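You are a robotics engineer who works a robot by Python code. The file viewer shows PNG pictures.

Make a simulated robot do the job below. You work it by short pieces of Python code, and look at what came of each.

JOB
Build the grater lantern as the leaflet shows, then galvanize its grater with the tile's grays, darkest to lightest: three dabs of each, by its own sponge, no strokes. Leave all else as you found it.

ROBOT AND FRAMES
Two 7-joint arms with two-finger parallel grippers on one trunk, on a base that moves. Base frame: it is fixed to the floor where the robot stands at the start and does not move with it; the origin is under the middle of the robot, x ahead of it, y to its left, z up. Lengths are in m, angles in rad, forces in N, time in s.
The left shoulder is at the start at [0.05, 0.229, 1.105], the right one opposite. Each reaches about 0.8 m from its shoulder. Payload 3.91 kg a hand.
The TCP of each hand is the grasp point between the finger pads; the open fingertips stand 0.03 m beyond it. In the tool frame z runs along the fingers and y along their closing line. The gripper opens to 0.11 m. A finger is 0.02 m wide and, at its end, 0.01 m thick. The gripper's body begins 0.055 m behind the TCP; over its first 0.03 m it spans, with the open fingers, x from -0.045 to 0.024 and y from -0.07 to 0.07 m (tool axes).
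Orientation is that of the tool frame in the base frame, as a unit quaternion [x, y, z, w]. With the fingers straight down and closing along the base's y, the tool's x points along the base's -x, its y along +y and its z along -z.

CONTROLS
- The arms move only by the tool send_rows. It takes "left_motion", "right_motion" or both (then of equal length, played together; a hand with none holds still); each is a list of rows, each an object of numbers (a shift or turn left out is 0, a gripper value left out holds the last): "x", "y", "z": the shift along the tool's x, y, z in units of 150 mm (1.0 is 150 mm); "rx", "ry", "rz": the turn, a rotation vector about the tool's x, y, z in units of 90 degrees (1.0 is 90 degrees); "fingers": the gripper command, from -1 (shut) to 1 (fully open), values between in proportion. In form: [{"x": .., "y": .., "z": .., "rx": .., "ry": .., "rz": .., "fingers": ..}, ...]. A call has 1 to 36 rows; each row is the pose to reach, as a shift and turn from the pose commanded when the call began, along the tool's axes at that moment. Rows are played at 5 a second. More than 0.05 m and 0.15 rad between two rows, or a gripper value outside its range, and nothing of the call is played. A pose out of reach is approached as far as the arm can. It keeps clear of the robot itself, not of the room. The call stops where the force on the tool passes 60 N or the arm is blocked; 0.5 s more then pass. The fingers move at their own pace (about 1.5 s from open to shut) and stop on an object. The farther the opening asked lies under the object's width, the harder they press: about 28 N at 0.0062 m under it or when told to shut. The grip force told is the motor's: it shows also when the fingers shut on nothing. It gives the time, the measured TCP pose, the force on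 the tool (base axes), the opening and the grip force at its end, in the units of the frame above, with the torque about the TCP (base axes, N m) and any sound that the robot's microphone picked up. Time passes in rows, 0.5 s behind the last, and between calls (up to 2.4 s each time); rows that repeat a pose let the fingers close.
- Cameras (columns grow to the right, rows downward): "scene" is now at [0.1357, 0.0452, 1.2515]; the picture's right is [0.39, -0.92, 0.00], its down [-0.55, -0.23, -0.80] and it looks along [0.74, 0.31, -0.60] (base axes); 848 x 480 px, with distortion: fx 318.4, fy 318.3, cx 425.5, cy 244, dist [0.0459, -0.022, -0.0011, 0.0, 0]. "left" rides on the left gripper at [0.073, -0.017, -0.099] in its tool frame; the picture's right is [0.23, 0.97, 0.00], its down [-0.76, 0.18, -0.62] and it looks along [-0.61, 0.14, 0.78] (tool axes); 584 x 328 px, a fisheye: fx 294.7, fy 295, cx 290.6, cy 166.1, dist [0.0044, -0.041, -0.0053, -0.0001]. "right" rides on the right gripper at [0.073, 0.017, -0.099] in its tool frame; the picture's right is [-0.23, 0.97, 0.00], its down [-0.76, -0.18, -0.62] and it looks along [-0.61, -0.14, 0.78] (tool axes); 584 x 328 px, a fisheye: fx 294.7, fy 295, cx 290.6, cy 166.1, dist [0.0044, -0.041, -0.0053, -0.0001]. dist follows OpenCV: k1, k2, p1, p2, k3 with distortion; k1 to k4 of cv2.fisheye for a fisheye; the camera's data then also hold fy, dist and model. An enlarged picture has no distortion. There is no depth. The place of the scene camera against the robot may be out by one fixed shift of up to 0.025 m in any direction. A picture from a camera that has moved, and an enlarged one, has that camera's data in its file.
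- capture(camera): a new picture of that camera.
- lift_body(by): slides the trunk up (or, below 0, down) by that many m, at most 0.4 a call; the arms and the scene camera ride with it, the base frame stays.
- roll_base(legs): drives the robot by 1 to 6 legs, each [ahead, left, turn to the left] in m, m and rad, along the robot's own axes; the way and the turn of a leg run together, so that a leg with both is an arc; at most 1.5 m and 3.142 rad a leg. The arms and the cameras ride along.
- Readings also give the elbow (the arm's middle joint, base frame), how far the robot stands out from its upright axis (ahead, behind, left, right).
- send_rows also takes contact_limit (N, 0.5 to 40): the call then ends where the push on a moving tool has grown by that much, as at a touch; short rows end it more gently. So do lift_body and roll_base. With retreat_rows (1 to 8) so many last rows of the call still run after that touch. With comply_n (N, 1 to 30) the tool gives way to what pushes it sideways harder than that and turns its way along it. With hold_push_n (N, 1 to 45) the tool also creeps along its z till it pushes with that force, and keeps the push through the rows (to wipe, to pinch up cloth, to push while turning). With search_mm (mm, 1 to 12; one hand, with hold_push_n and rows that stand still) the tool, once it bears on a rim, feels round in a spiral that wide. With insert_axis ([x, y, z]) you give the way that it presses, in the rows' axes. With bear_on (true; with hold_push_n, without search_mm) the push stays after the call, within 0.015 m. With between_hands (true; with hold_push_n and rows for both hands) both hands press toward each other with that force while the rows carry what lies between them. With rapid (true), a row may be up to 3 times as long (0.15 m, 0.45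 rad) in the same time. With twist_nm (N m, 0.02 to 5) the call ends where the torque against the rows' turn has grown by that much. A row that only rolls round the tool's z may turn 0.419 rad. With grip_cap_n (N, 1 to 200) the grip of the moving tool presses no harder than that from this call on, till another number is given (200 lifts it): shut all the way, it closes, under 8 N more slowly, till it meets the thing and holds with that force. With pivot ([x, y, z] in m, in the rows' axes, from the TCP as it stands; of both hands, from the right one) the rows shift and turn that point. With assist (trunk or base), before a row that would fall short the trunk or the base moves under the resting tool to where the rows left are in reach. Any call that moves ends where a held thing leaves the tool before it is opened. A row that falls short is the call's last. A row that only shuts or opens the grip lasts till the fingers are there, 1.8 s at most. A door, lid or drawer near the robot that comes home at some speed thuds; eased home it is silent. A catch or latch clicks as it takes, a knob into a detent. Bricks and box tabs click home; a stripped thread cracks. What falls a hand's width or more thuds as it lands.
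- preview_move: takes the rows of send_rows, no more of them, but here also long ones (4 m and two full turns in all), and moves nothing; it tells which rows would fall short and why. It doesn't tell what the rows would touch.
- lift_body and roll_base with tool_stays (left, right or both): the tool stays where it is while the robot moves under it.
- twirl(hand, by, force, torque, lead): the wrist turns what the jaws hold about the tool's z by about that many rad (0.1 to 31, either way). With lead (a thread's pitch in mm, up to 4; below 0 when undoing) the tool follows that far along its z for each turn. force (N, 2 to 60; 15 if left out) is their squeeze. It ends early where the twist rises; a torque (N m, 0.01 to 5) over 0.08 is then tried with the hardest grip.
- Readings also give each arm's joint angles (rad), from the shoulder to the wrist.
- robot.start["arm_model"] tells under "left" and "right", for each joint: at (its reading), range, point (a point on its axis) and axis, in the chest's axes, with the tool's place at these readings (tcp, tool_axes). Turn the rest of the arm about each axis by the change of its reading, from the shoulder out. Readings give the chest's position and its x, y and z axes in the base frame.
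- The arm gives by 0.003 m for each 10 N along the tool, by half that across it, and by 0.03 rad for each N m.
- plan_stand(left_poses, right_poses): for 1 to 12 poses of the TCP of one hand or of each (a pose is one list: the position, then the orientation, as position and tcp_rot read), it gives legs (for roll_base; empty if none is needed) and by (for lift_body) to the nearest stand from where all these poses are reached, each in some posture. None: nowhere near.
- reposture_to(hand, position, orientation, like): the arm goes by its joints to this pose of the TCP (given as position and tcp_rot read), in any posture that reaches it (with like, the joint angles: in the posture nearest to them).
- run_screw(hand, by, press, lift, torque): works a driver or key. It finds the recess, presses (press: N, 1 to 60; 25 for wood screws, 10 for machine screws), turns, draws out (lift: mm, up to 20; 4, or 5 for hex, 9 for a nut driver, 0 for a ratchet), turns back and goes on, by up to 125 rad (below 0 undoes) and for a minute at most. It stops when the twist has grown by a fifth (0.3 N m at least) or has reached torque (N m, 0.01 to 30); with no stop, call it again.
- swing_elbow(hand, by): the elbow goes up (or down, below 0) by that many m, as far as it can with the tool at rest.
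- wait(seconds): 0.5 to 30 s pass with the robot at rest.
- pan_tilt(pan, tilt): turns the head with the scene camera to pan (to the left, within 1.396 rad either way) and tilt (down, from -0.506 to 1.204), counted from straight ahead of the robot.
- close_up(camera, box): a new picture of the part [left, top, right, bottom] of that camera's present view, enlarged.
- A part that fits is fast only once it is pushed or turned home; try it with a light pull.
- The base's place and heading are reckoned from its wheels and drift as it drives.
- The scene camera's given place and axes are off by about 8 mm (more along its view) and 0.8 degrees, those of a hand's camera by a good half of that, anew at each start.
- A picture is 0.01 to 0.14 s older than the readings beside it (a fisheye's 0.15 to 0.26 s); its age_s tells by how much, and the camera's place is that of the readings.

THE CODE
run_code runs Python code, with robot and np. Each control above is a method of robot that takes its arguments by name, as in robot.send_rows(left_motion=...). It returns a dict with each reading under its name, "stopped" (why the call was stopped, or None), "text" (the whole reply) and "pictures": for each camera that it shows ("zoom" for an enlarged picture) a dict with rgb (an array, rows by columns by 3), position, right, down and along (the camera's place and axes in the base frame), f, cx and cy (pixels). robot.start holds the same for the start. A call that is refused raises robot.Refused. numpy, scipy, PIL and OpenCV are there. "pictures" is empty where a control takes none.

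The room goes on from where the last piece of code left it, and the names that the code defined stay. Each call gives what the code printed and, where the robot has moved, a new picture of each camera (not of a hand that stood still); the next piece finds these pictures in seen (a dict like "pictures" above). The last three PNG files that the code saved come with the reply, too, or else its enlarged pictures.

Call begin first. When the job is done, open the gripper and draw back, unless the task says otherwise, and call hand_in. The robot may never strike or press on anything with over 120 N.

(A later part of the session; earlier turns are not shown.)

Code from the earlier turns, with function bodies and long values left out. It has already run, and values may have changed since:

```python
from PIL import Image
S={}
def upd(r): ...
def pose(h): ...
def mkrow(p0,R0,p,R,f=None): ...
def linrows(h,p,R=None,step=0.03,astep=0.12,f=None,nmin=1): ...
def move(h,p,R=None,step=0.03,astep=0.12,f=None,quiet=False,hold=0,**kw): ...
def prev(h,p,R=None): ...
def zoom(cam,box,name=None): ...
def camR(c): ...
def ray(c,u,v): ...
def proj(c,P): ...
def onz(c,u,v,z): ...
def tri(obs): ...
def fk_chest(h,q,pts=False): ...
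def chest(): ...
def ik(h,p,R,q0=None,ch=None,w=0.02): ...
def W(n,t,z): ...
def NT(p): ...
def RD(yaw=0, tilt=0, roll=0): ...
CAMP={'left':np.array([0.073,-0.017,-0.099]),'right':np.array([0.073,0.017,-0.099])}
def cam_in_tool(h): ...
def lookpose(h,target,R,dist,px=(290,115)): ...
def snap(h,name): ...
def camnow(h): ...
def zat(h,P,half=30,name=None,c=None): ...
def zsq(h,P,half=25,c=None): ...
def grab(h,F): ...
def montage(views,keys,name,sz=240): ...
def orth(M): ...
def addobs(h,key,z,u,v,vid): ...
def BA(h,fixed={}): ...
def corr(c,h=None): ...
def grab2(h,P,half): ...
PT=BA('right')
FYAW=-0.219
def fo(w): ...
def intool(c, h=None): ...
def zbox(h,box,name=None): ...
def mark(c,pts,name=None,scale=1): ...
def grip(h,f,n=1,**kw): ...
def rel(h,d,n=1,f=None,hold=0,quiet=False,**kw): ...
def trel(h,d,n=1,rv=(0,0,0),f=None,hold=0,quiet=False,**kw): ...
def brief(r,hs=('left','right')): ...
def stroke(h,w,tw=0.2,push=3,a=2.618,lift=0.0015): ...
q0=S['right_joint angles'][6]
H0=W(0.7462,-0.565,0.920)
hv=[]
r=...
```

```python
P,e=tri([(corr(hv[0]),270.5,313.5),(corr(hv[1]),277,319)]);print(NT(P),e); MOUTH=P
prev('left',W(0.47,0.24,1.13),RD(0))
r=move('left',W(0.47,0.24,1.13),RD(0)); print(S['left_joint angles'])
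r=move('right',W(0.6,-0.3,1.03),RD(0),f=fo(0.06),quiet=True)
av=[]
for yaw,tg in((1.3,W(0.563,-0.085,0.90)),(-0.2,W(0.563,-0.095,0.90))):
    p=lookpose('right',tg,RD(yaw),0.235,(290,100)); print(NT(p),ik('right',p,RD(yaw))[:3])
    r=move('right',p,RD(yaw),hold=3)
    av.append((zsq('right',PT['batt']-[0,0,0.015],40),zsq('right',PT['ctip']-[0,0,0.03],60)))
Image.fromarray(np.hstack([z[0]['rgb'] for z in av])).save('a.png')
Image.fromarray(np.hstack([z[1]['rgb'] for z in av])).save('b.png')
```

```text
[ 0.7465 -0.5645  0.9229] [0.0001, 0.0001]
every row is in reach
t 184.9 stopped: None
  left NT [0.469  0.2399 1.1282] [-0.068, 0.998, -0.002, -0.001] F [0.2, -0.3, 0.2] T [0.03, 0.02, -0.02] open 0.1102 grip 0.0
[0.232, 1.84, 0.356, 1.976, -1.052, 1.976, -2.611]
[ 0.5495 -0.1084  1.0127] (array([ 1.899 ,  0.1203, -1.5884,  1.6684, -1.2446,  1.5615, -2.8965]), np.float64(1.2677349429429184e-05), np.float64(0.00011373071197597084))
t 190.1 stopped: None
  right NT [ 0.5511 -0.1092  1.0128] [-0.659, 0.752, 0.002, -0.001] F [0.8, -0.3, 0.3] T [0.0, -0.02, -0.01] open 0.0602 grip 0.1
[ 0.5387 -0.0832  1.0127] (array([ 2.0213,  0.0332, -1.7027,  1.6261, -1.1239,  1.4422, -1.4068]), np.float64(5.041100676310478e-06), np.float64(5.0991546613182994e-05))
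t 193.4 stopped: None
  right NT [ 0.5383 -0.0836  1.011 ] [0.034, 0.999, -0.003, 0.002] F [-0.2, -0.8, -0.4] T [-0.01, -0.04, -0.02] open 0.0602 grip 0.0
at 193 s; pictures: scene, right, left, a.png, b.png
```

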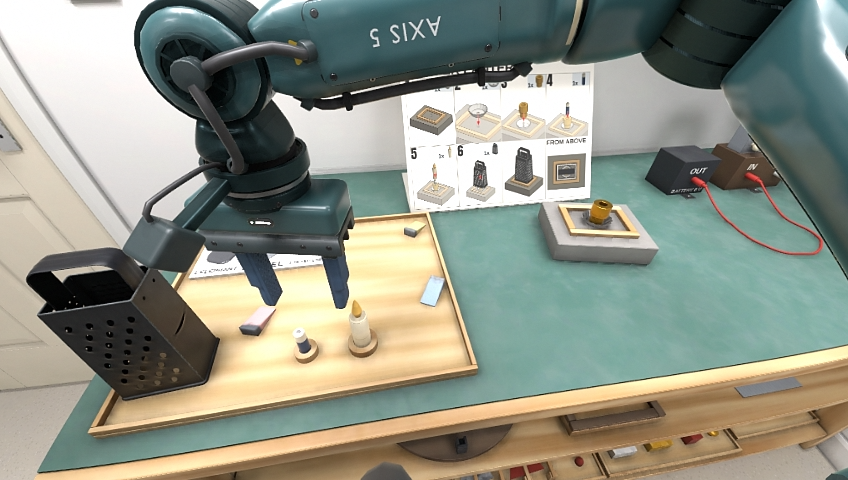

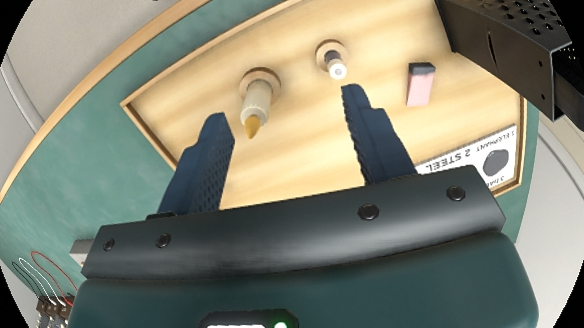

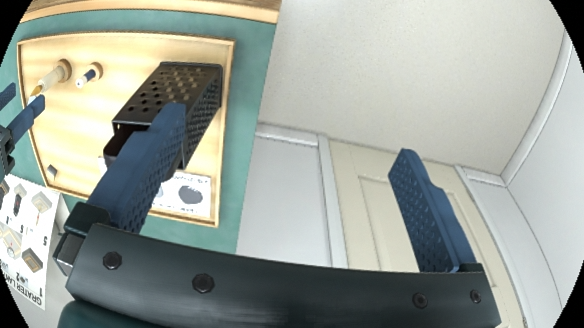

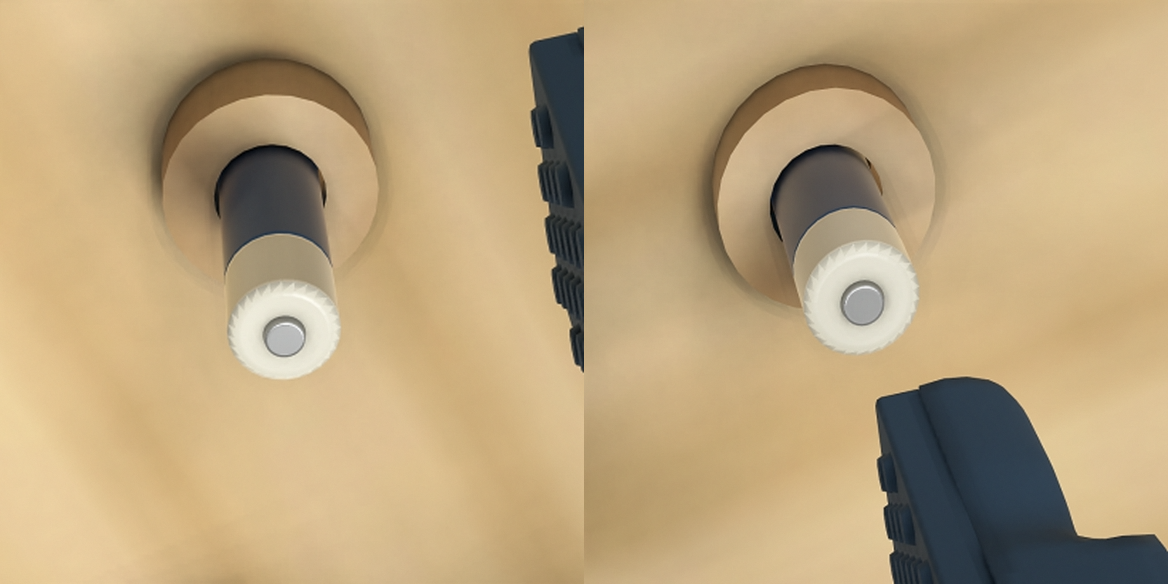

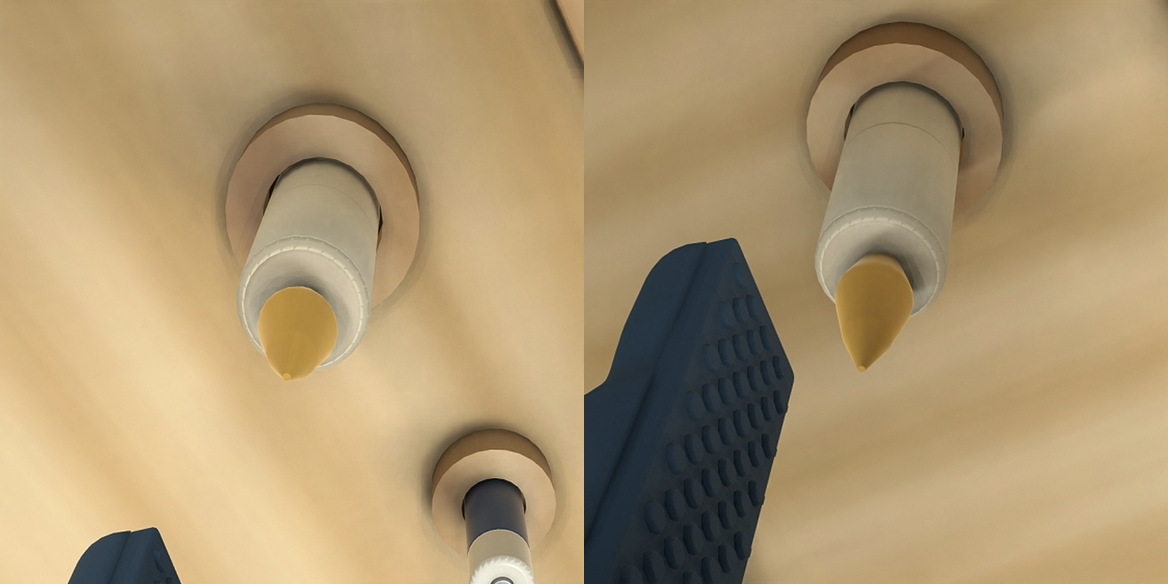

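```python
b0,b1=corr(av[0][0]),corr(av[1][0]);c0,c1=corr(av[0][1]),corr(av[1][1])
BT,e=tri([(b0,285,338),(b1,863-584,304)]);print('nub',NT(BT),e)
P,e=tri([(b0,270.5,196),(b1,827-584,196)]);print('ring',NT(P),e)
print('dia',np.linalg.norm(onz(b0,228,330,BT[2]-0.002)-onz(b0,341,330,BT[2]-0.002)))
CT,e=tri([(c0,287,376),(c1,863-584,369)]);print('tip',NT(CT),e)
CS,e=tri([(c0,303.5,303),(c1,882-584,265)]);print('shoulder',NT(CS),e)
P,e=tri([(c0,322,213),(c1,905-584,136)]);print('ring',NT(P),e)
print('dia',np.linalg.norm(onz(c0,238,300,CS[2])-onz(c0,369,306,CS[2])))
Rg=RD(1.1)
r=move('right',[BT[0],BT[1],0.99],Rg,f=fo(0.036),quiet=True)
r=move('right',[BT[0],BT[1],0.94],Rg,hold=2)
z=zbox('right',[235,40,335,140]); zt=intool(z); d=pose('right')[0][2]-BT[2]
mark(zt,[[-0.0004,-0.0002,d]],'a.png',1.5);print(d,proj(zt,[-0.0004,-0.0002,d])*1.5)
```

```text
nub [ 0.5613 -0.0496  0.8985] [0.0006, 0.0006]
ring [ 0.5613 -0.0491  0.8606] [0.0008, 0.0008]
dia 0.013788104770225797
tip [ 0.5632 -0.1224  0.9425] [0.0001, 0.0001]
shoulder [ 0.5632 -0.1225  0.9107] [0.0001, 0.0001]
ring [ 0.5633 -0.1232  0.8577] [0.0001, 0.0001]
dia 0.022092891437275115
t 196.9 stopped: None
  right NT [ 0.5622 -0.0502  0.9392] [-0.579, 0.815, -0.001, -0.001] F [-0.2, 0.3, -0.5] T [0.0, -0.02, -0.02] open 0.0359 grip 0.0
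0.040745989659326964 [[444.7089 593.3113]]
at 197 s; pictures: scene, right, a.png
```

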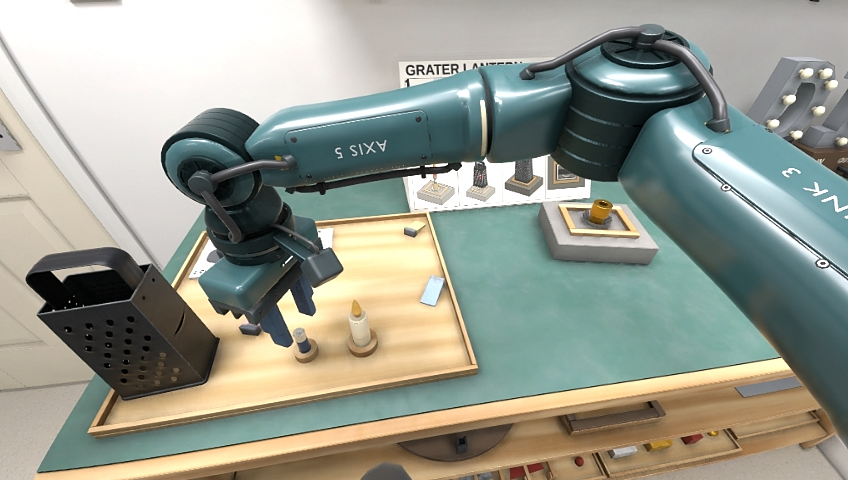

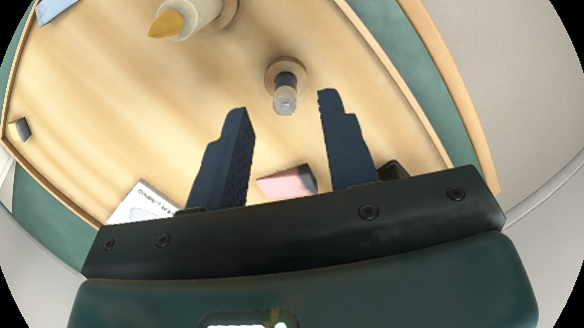

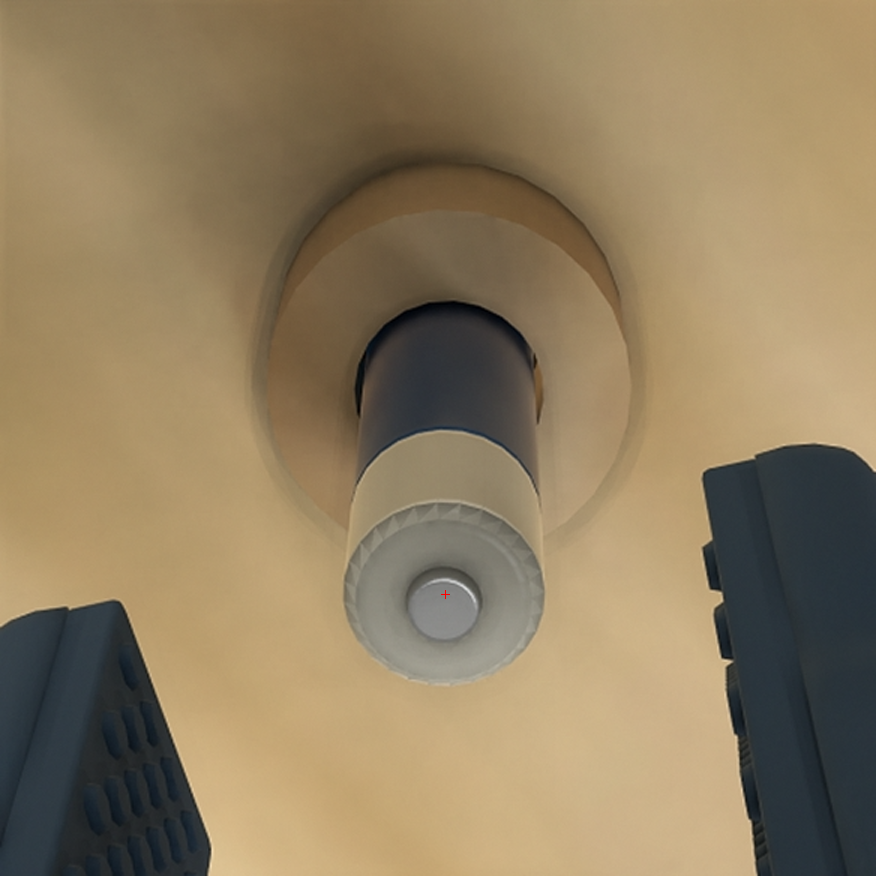

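```python
q=onz(zt,443.5/1.5,608/1.5,d)-[-0.0004,-0.0002,d]; print(q)
r=trel('right',[q[0]*0.7,q[1],0.031],4,hold=2)
r=grip('right',-1,3,grip_cap_n=20)
zg=pose('right')[0][2]
r=trel('right',[0,0,-0.02],5,quiet=True)
r=trel('right',[0,0,-0.07],4,hold=2)
z=zbox('right',[235,70,335,170]); zt=intool(z); d=zg-BT[2]
mark(zt,[[-0.0004,-0.0002,d]],'a.png',1.5);print(d,proj(zt,[-0.0004,-0.0002,d])*1.5)
```

```text
[-0.001  -0.0003 -0.    ]
t 198.2 stopped: None
  right NT [ 0.5611 -0.0501  0.9086] [-0.579, 0.815, -0.001, -0.001] F [-0.1, 0.6, -0.3] T [0.02, 0.01, 0.02] open 0.0359 grip 0.0
t 199.8 stopped: None
  right NT [ 0.5611 -0.0501  0.9087] [-0.579, 0.815, -0.001, -0.001] F [-0.4, 0.4, -0.2] T [-0.03, 0.01, 0.0] open 0.0133 grip 17.3
t 202.4 stopped: None
  right NT [ 0.5624 -0.0494  0.9996] [-0.579, 0.815, -0.001, -0.001] F [-0.1, -0.2, -0.5] T [-0.04, -0.01, -0.03] open 0.0133 grip 17.2
0.010245989659326882 [[438.2077 590.9602]]
at 202 s; pictures: scene, right, a.png
```

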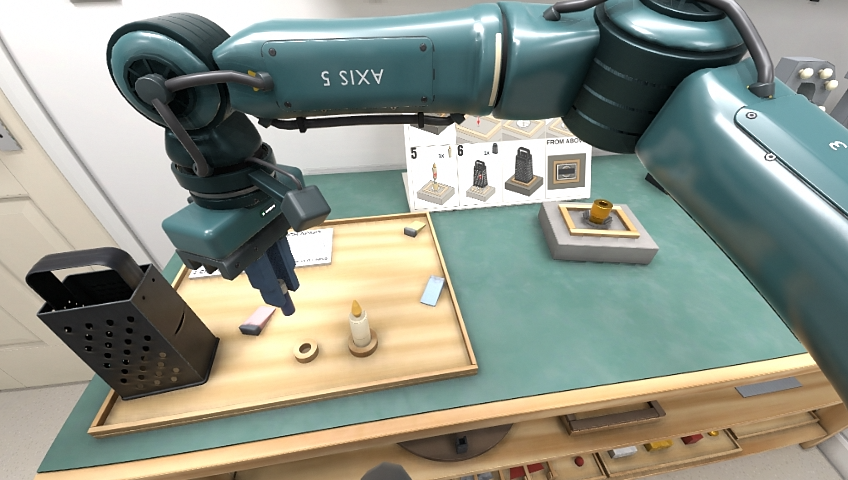

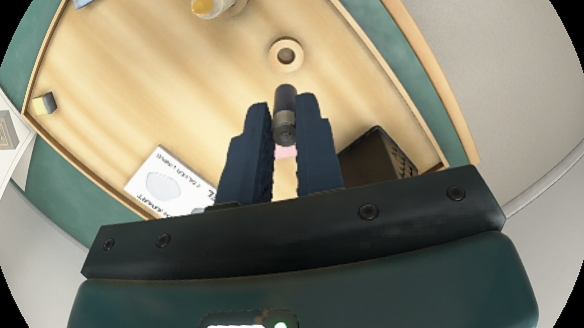

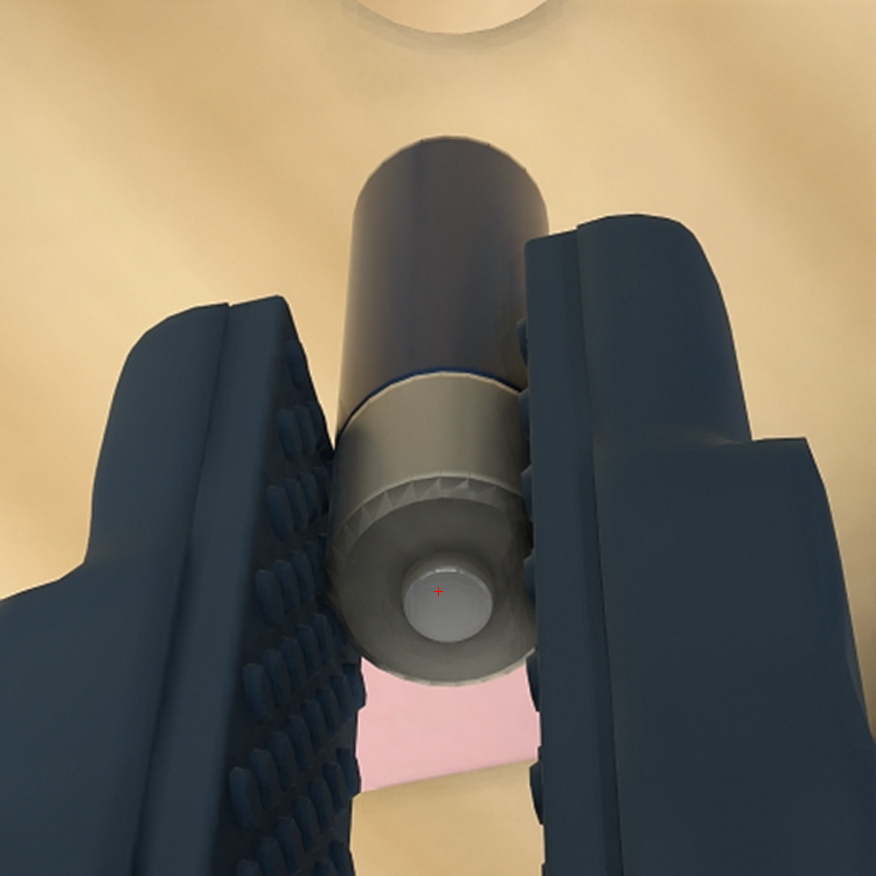

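```python
zb=zg-0.849
e1=onz(zt,448/1.5,136/1.5,zb); print('near edge',e1, 'nub',onz(zt,448/1.5,605/1.5,d))
u=np.array([CAMP['right'][0],CAMP['right'][1]+0.002,0]);u/=np.linalg.norm(u); BB=e1-u*0.007; print('bottom centre',BB)
r=move('right',W(0.57,-0.07,1.03),RD(0.3),quiet=True)
R=RD(FYAW); p=MOUTH-R.apply([BB[0],BB[1],0]); p[2]=1.03
r=move('right',p,R,quiet=True)
p[2]=MOUTH[2]+zb+0.03
r=move('right',p,R,hold=3)
z=zbox('right',[245,25,325,105]); zt=intool(z); d=pose('right')[0][2]-MOUTH[2]
mark(zt,[[BB[0],BB[1],d]],'a.png',1.5);print(d,proj(zt,[BB[0],BB[1],d])*1.5,pose('right')[1].apply([0,0,1]))
```

```text
near edge [0.0042 0.001  0.0597] nub [-0.0014  0.0001  0.0102]
bottom centre [-0.0026 -0.0007  0.0597]
t 209.2 stopped: None
  right NT [ 0.7435 -0.5631  1.0126] [0.042, 0.999, 0.003, 0.001] F [-0.4, 0.6, 0.5] T [0.0, 0.03, -0.02] open 0.0133 grip 17.3
0.08970723736252373 [[454.4182 585.5378]] [ 0.0023  0.0059 -1.    ]
at 209 s; pictures: scene, right, a.png
```

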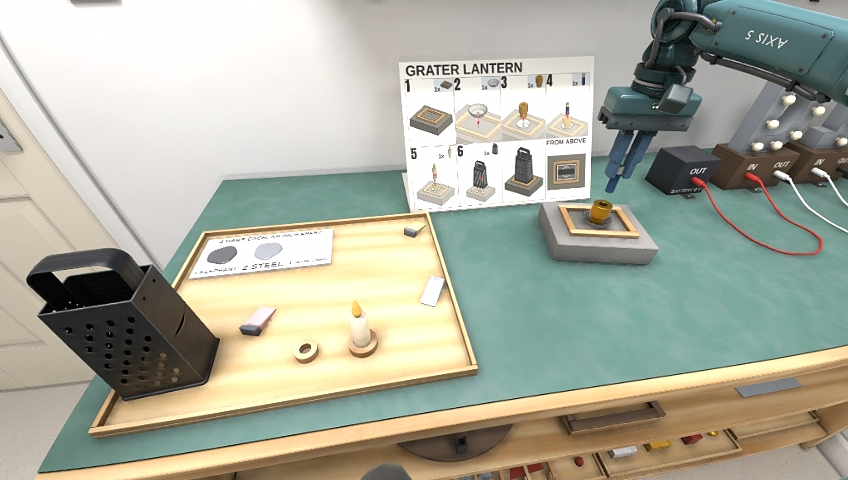

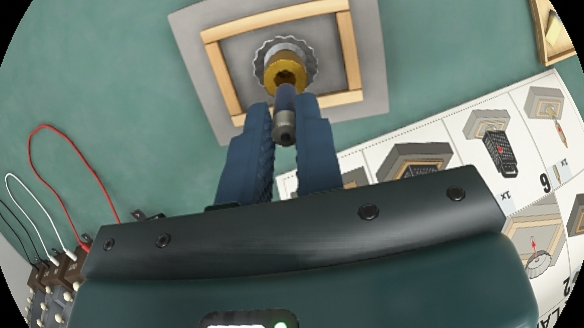

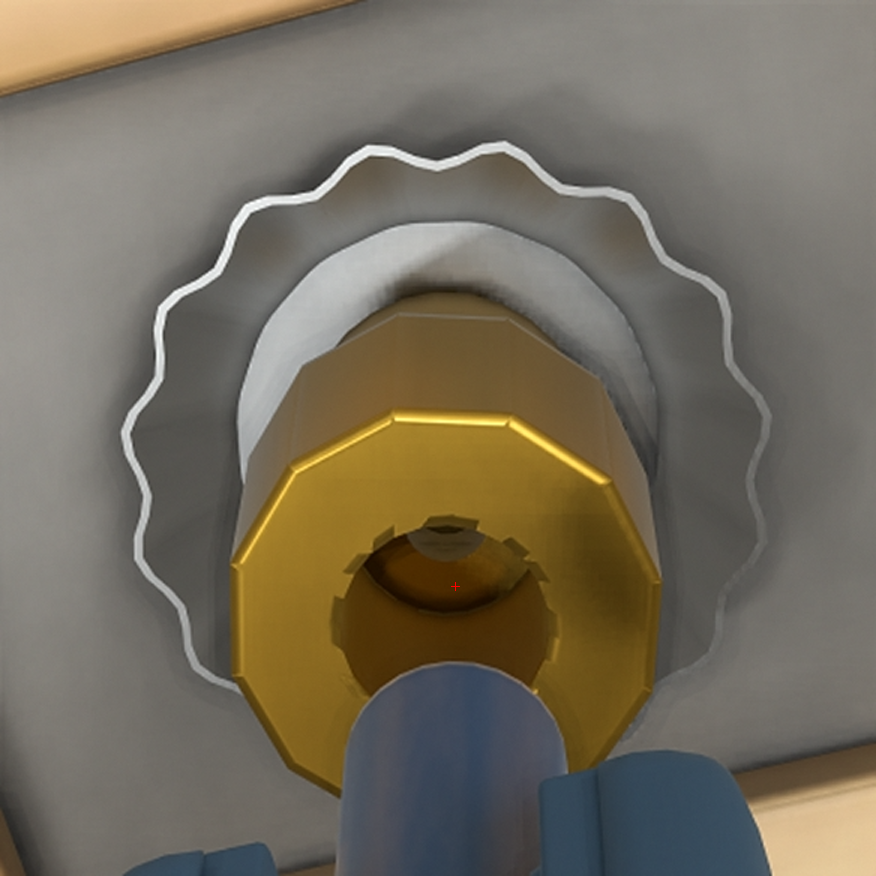

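```python
vs=np.array([(392,411),(513,417),(611,482),(661,581),(653,692),(233,674),(233,565),(290,466)])/1.5
def fitcirc(Q):
    A=np.c_[2*Q[:,:2],np.ones(len(Q))]; s=np.linalg.lstsq(A,(Q[:,:2]**2).sum(1),rcond=None)[0]; return s[:2],2*np.sqrt(s[2]+s[:2]@s[:2])
for zz in(0.086,0.088,0.09,0.092): print(zz,fitcirc(np.array([onz(zt,u,v,zz) for u,v in vs])))
r=upd(robot.wait(seconds=0.6)); brief(r,('right',))
z=zbox('right',[245,25,325,105]); zt=intool(z); d=pose('right')[0][2]-MOUTH[2]
mark(zt,[[BB[0],BB[1],d]],'a.png',1.5);
```

```text
0.086 (array([-0.0041, -0.0017]), np.float64(0.030450519245792118))
0.088 (array([-0.0049, -0.0019]), np.float64(0.030775902727607322))
0.09 (array([-0.0056, -0.0022]), np.float64(0.03110128620942257))
0.092 (array([-0.0064, -0.0024]), np.float64(0.03142666969123783))
t 209.8 stopped: None
  right NT [ 0.7435 -0.563   1.0127] [0.041, 0.999, 0.003, 0.001] F [-1.0, 0.7, 0.4] T [0.02, 0.01, 0.01] open 0.0133 grip 17.5
at 210 s; pictures: scene, a.png
```

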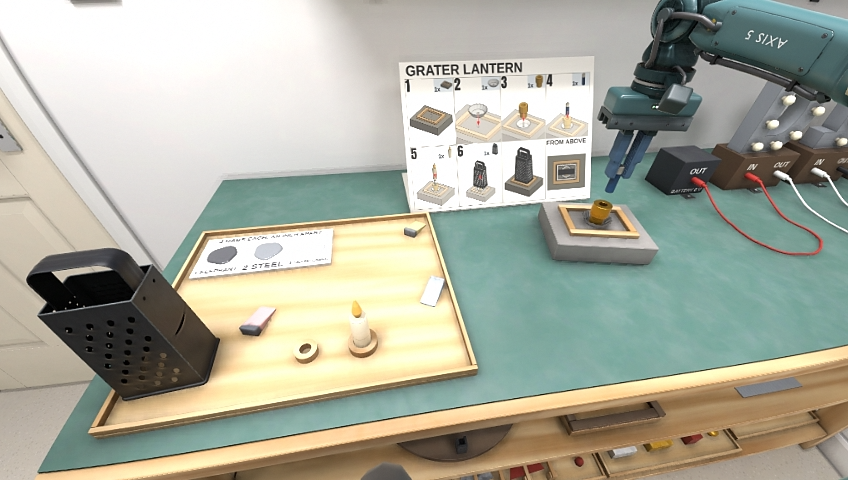

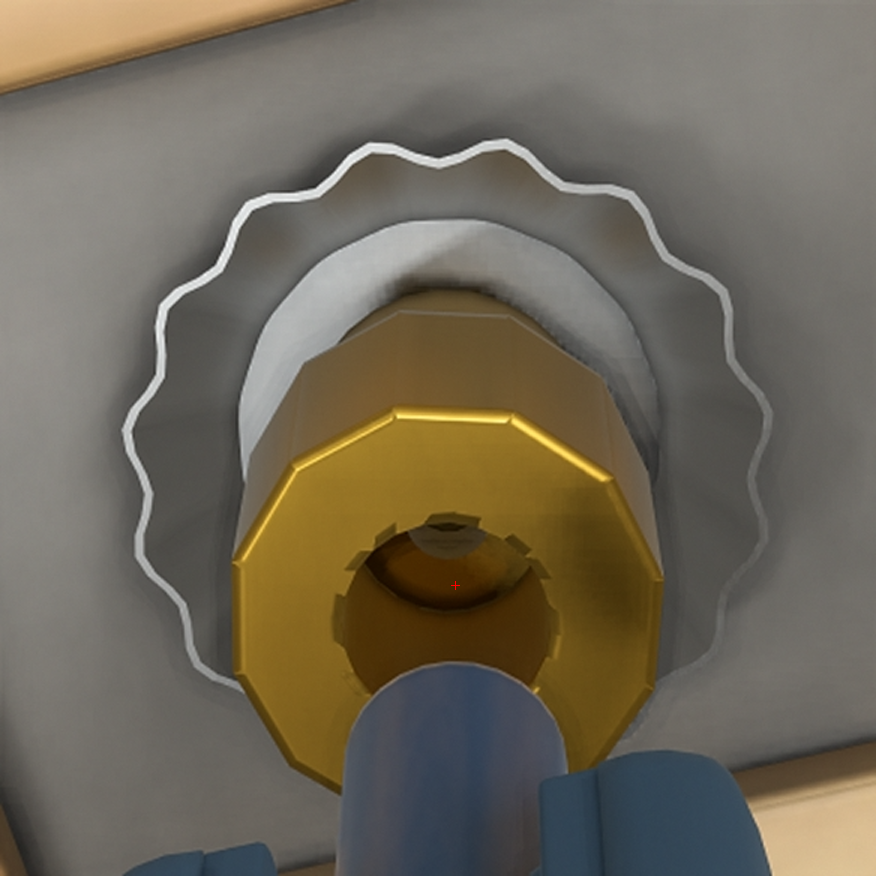

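```python
r=trel('right',[-0.0018,-0.0012,0.026],4,hold=4)
z=zbox('right',[245,50,325,130]); zt=intool(z); d=pose('right')[0][2]-MOUTH[2]
mark(zt,[[BB[0],BB[1],d]],'a.png',1.5);print(d)
z=zbox('scene',[575,170,635,230],'b.png')
```

```text
t 211.5 stopped: None
  right NT [ 0.745  -0.5635  0.9865] [0.042, 0.999, 0.003, 0.001] F [-0.1, 0.1, 0.6] T [-0.02, -0.02, 0.0] open 0.0133 grip 17.0
0.06360723736252383
at 212 s; pictures: scene, right, a.png, b.png
```

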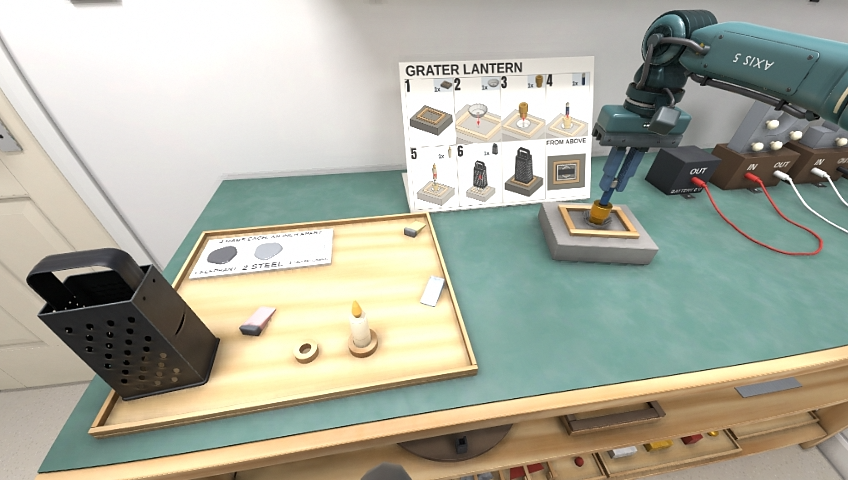

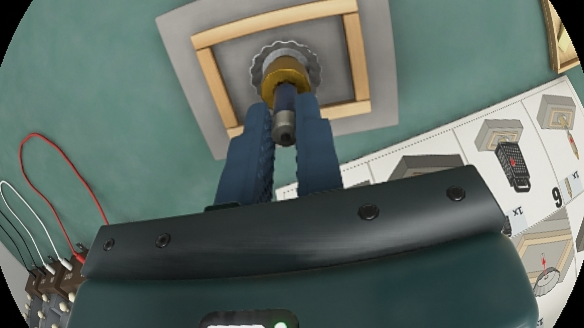

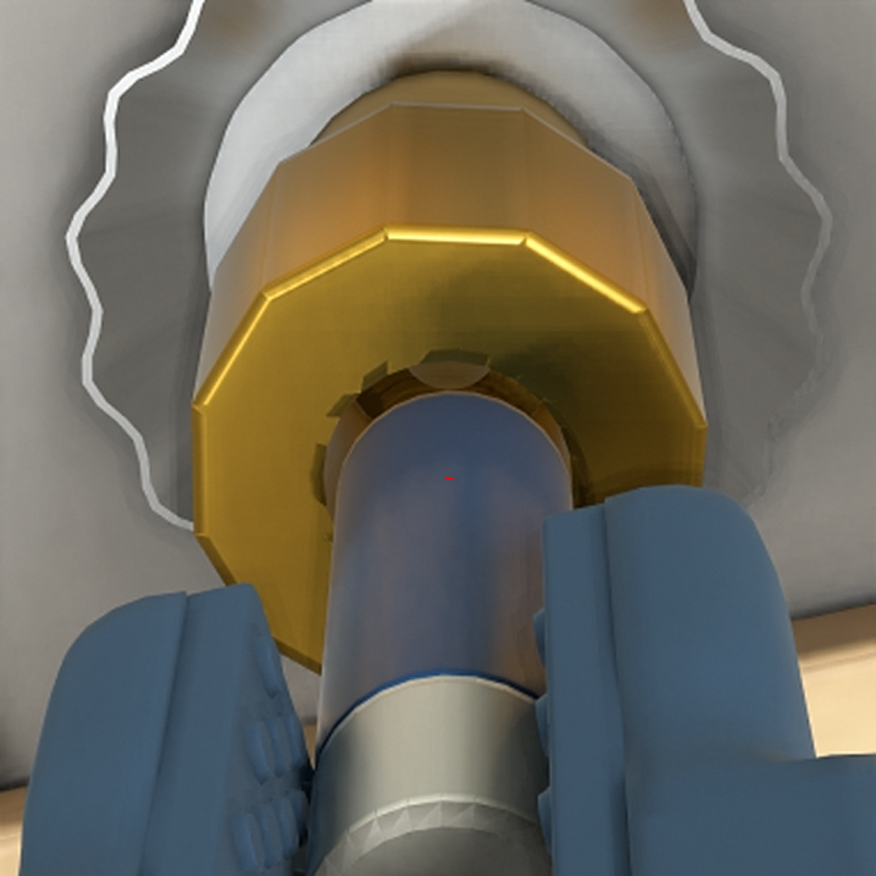

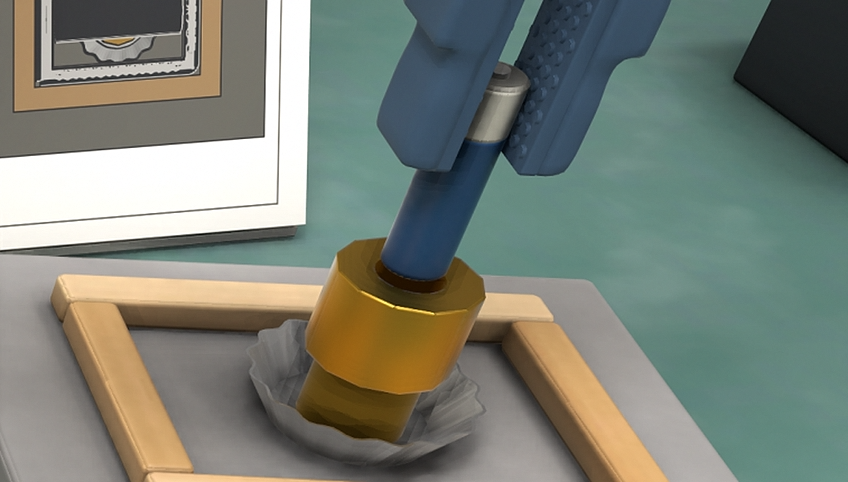

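```python
r=trel('right',[0,-0.0002,0.030],24,contact_limit=5,hold=2)
z=zbox('scene',[575,170,635,230],'b.png')
```

```text
t 216.7 stopped: stopped in row 23 (right hand): the force on the tool changed by as much as was asked; the commanded pose now lies on the row's line, as far along as the tool got
  right NT [ 0.7447 -0.5654  0.9629] [0.041, 0.999, 0.003, 0.001] F [-0.4, -0.1, 1.4] T [0.0, -0.01, 0.0] open 0.0133 grip 17.5
at 217 s; pictures: scene, right, b.png
```

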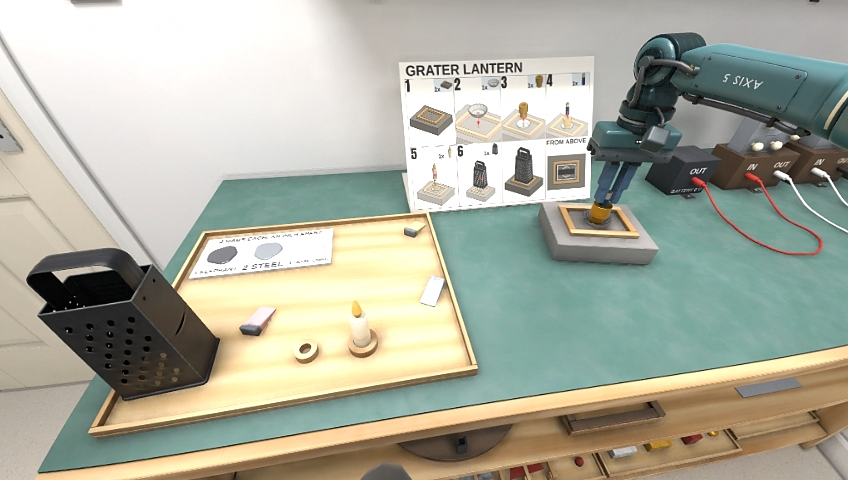

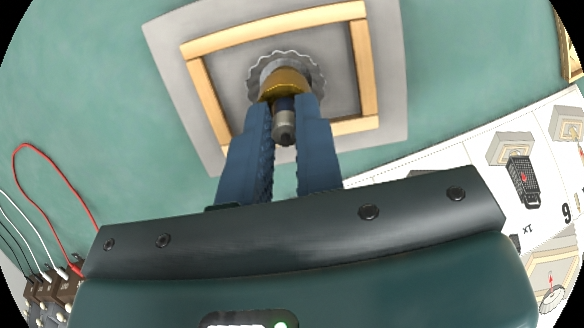

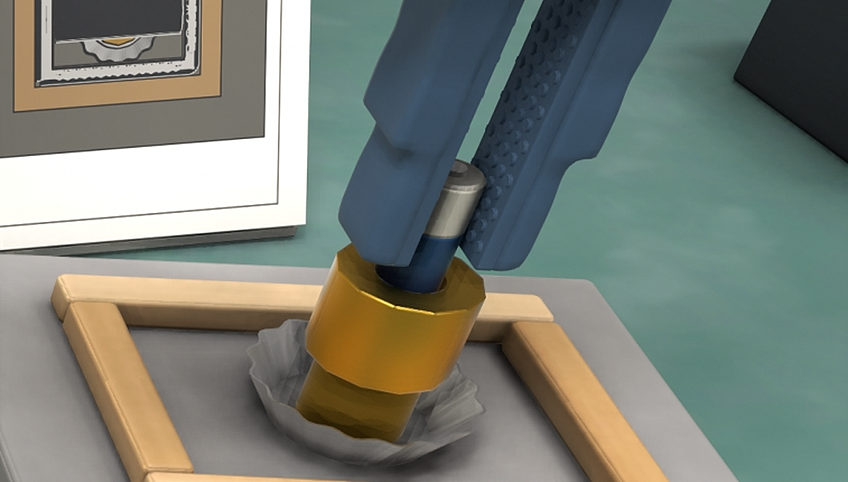

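```python
r=trel('right',[0,0,0.007],10,contact_limit=10,hold=1)
r=trel('right',[0,0,-0.003],6,contact_limit=3,hold=2)
z=zbox('scene',[575,170,635,230],'b.png')
```

```text
t 219.1 stopped: stopped in row 9 (right hand): the force on the tool changed by as much as was asked; the commanded pose now lies on the row's line, as far along as the tool got
  right NT [ 0.7451 -0.5648  0.9624] [0.042, 0.999, 0.003, -0.001] F [-2.0, -0.4, 3.0] T [0.0, 0.07, 0.0] open 0.0133 grip 17.4
t 220.8 stopped: None
  right NT [ 0.7448 -0.5645  0.9636] [0.041, 0.999, 0.003, 0.0] F [0.2, -0.7, -0.8] T [-0.01, 0.0, 0.01] open 0.0133 grip 17.5
at 221 s; pictures: scene, b.png
```

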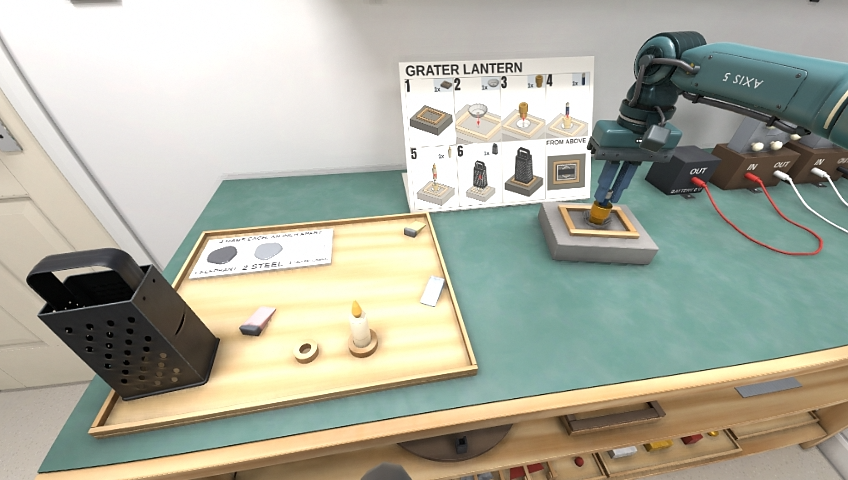

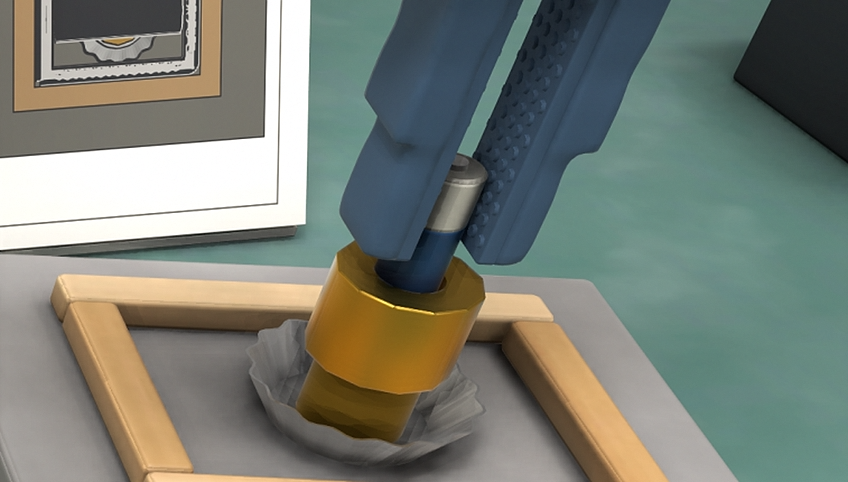

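```python
r=trel('right',[0,0,0.006],8,contact_limit=4,hold=1)
r=trel('right',[0,0,0],1,f=fo(0.04),hold=2)
r=trel('right',[0,0,-0.06],4,hold=3)
z=zbox('right',[245,50,325,130]); zt=intool(z); p,R=pose('right'); bz=z
mark(zt,[R.inv().apply(W(0.7462,-0.565,0.953)-p)],'b.png',1.5)
Rg=RD(0.3)
r=move('right',[CS[0],CS[1],1.02],Rg,f=fo(0.044),quiet=True)
r=move('right',[CS[0],CS[1],0.975],Rg,hold=3)
z=zbox('right',[235,40,335,140]); zt=intool(z); d=pose('right')[0][2]-CT[2]; d2=pose('right')[0][2]-CS[2]
mark(zt,[[-0.0004,-0.0002,d],[-0.0004,-0.0002,d2]],'a.png',1.5);print(d,proj(zt,[[-0.0004,-0.0002,d],[-0.0004,-0.0002,d2]])*1.5)
```

```text
t 222.8 stopped: stopped in row 7 (right hand): the force on the tool changed by as much as was asked; the commanded pose now lies on the row's line, as far along as the tool got
  right NT [ 0.7455 -0.5645  0.9619] [0.041, 0.999, 0.002, 0.0] F [-0.5, -1.3, -0.3] T [-0.02, -0.03, 0.02] open 0.0133 grip 17.2
t 224.0 stopped: None
  right NT [ 0.7455 -0.5645  0.9619] [0.041, 0.999, 0.002, 0.0] F [0.1, 0.2, -0.4] T [0.0, 0.0, -0.02] open 0.0401 grip 0.1
t 225.5 stopped: None
  right NT [ 0.7454 -0.5641  1.0224] [0.041, 0.999, 0.002, 0.0] F [-1.0, 0.9, 0.0] T [-0.02, 0.0, 0.0] open 0.0401 grip 0.0
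t 230.2 stopped: None
  right NT [ 0.5626 -0.1222  0.9765] [-0.215, 0.977, 0.002, 0.0] F [-0.2, -0.2, -0.7] T [-0.01, 0.03, 0.0] open 0.0442 grip 0.0
0.03402711676192349 [[443.6963 641.6798]
 [448.0599 438.1409]]
at 230 s; pictures: scene, right, b.png, a.png
```

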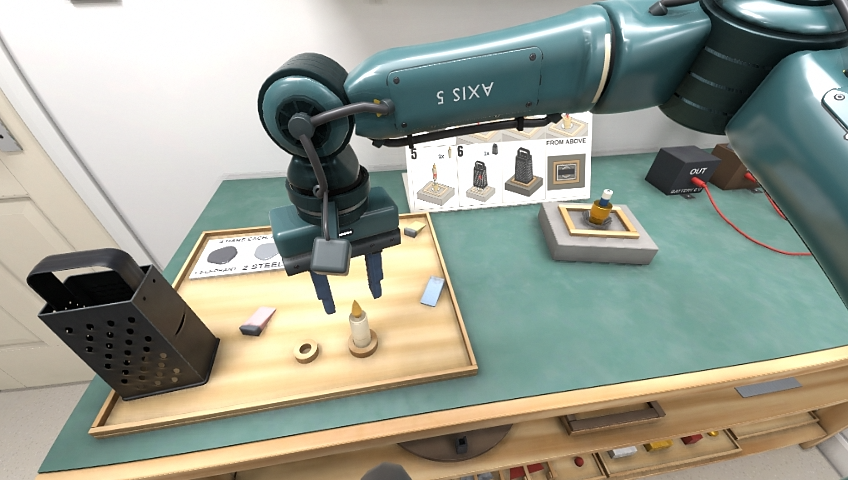

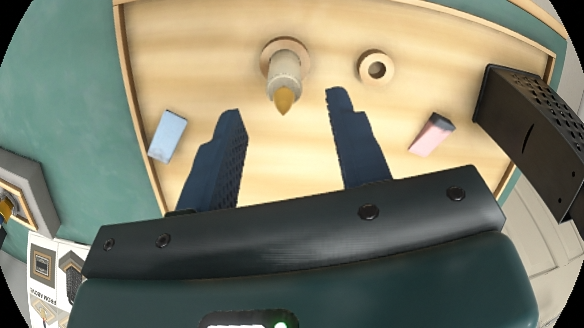

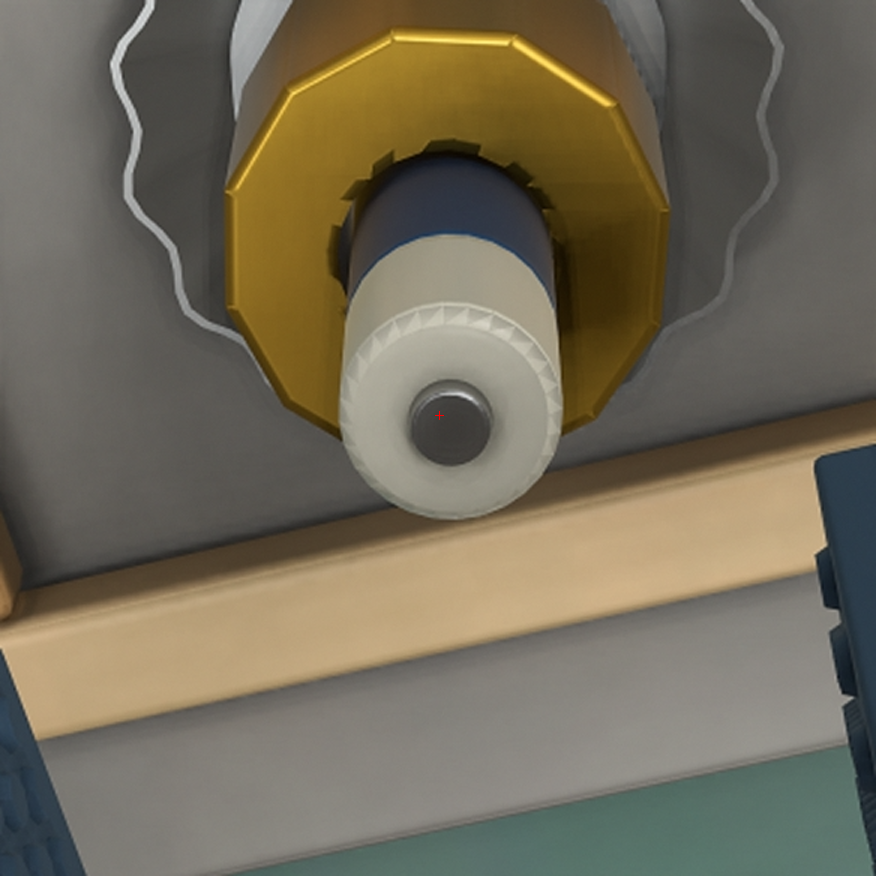

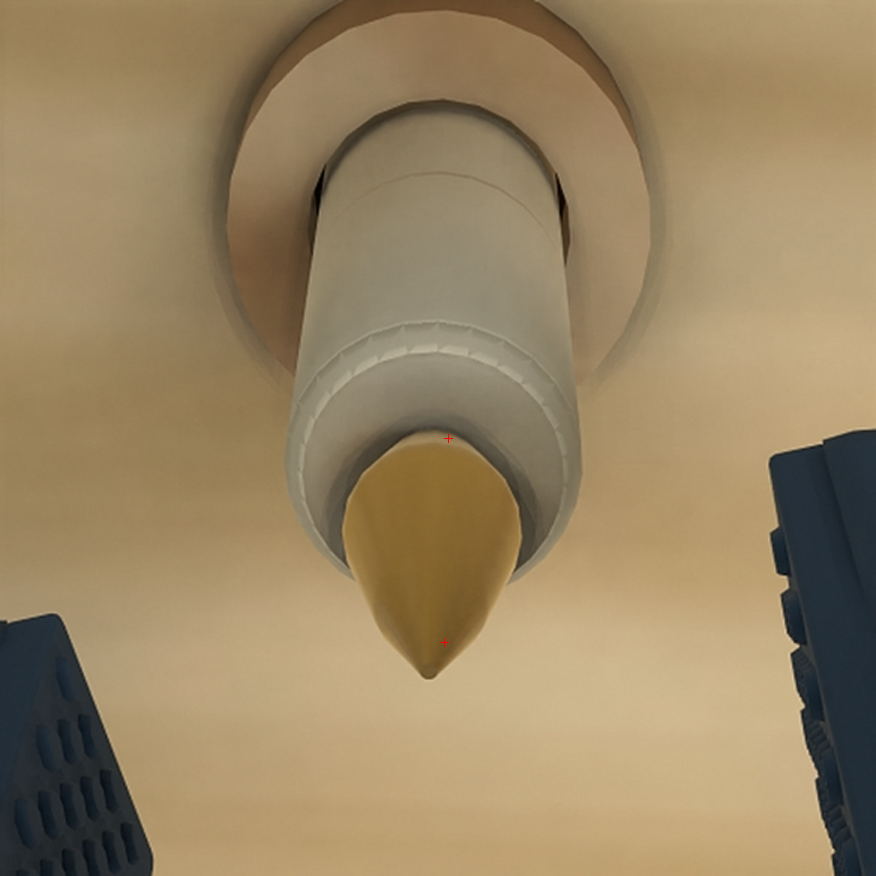

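```python
q=onz(zt,429/1.5,672/1.5,d)-[-0.0004,-0.0002,d]; q2=onz(zt,434/1.5,464/1.5,d2)-[-0.0004,-0.0002,d2]; print(q,q2)
r=trel('right',[q[0]*0.75,q[1],0.059],6,hold=3)
z=zbox('right',[215,60,365,210]); zt=intool(z); d=pose('right')[0][2]-CT[2]; d2=pose('right')[0][2]-CS[2]
mark(zt,[[-0.0004,-0.0002,d],[-0.0004,-0.0002,d2]],'a.png',1.5);print(d,proj(zt,[[-0.0004,-0.0002,d],[-0.0004,-0.0002,d2]])*1.5)
```

```text
[-0.0019 -0.0014 -0.    ] [-0.0017 -0.0015 -0.    ]
t 232.1 stopped: None
  right NT [ 0.5646 -0.1243  0.9169] [-0.215, 0.977, 0.002, 0.0] F [0.1, 0.0, 0.3] T [-0.01, -0.03, -0.02] open 0.0442 grip 0.0
-0.025572883238076494 [[402.7613 762.023 ]
 [408.6579 487.605 ]]
at 232 s; pictures: scene, right, a.png
```

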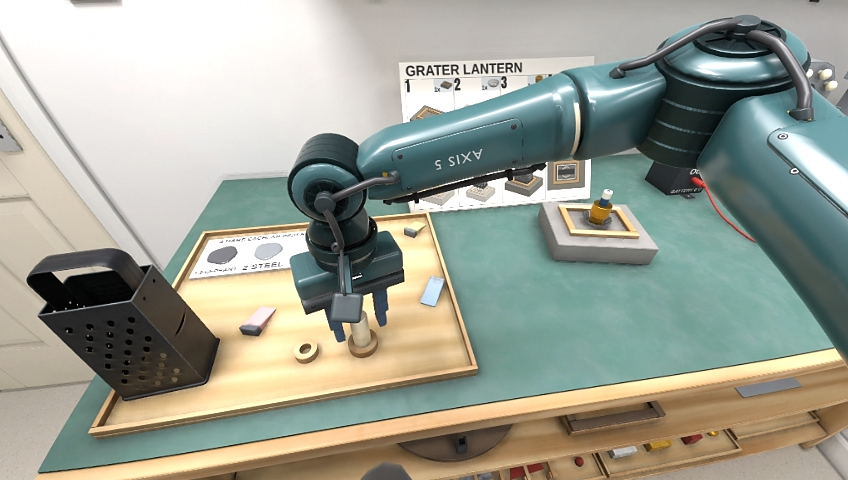

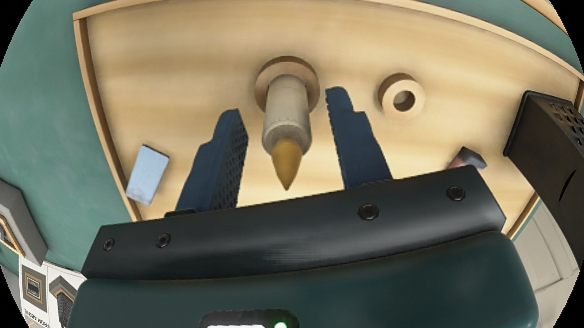

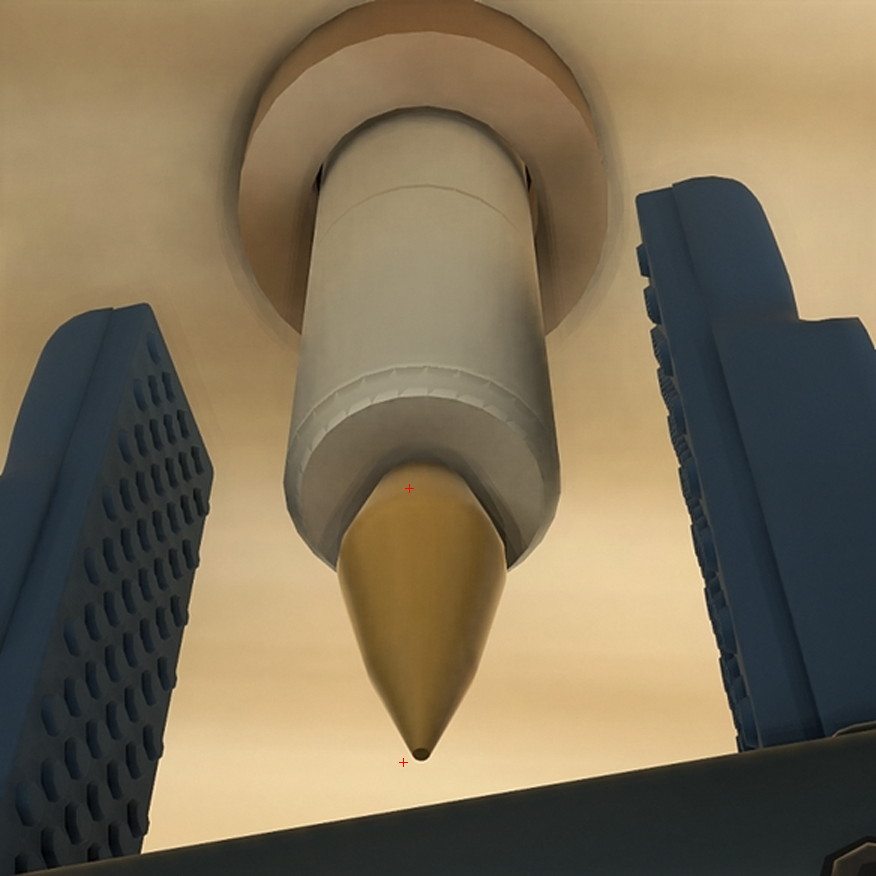

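```python
r=trel('right',[0.0002,0.0008,0],1,hold=2)
r=grip('right',-1,3,grip_cap_n=20)
zg=pose('right')[0][2]
r=trel('right',[0,0,-0.02],5,quiet=True)
r=trel('right',[0,0,-0.07],4,hold=2)
z=zbox('right',[215,60,365,210]); zt=intool(z); d=zg-CT[2]; d2=zg-CS[2]; zb=zg-0.849
mark(zt,[[-0.0004,-0.0002,d],[-0.0004,-0.0002,d2],[-0.0004+0.011*0.97,-0.0002+0.011*0.25,zb]],'a.png',1.5);print(zb)
```

```text
t 232.8 stopped: None
  right NT [ 0.5638 -0.1237  0.9168] [-0.215, 0.977, 0.002, 0.0] F [0.3, 1.4, 0.1] T [0.01, -0.01, -0.01] open 0.0442 grip 0.0
t 234.4 stopped: None
  right NT [ 0.5646 -0.124   0.9169] [-0.215, 0.977, 0.002, 0.0] F [-0.4, 0.3, -0.1] T [-0.04, 0.03, 0.02] open 0.0215 grip 17.9
t 237.2 stopped: None
  right NT [ 0.5646 -0.1247  1.0063] [-0.214, 0.977, 0.002, 0.0] F [-0.3, -0.1, -0.6] T [0.0, 0.02, -0.02] open 0.0215 grip 18.1
0.06790000000000007
at 237 s; pictures: scene, right, a.png
```

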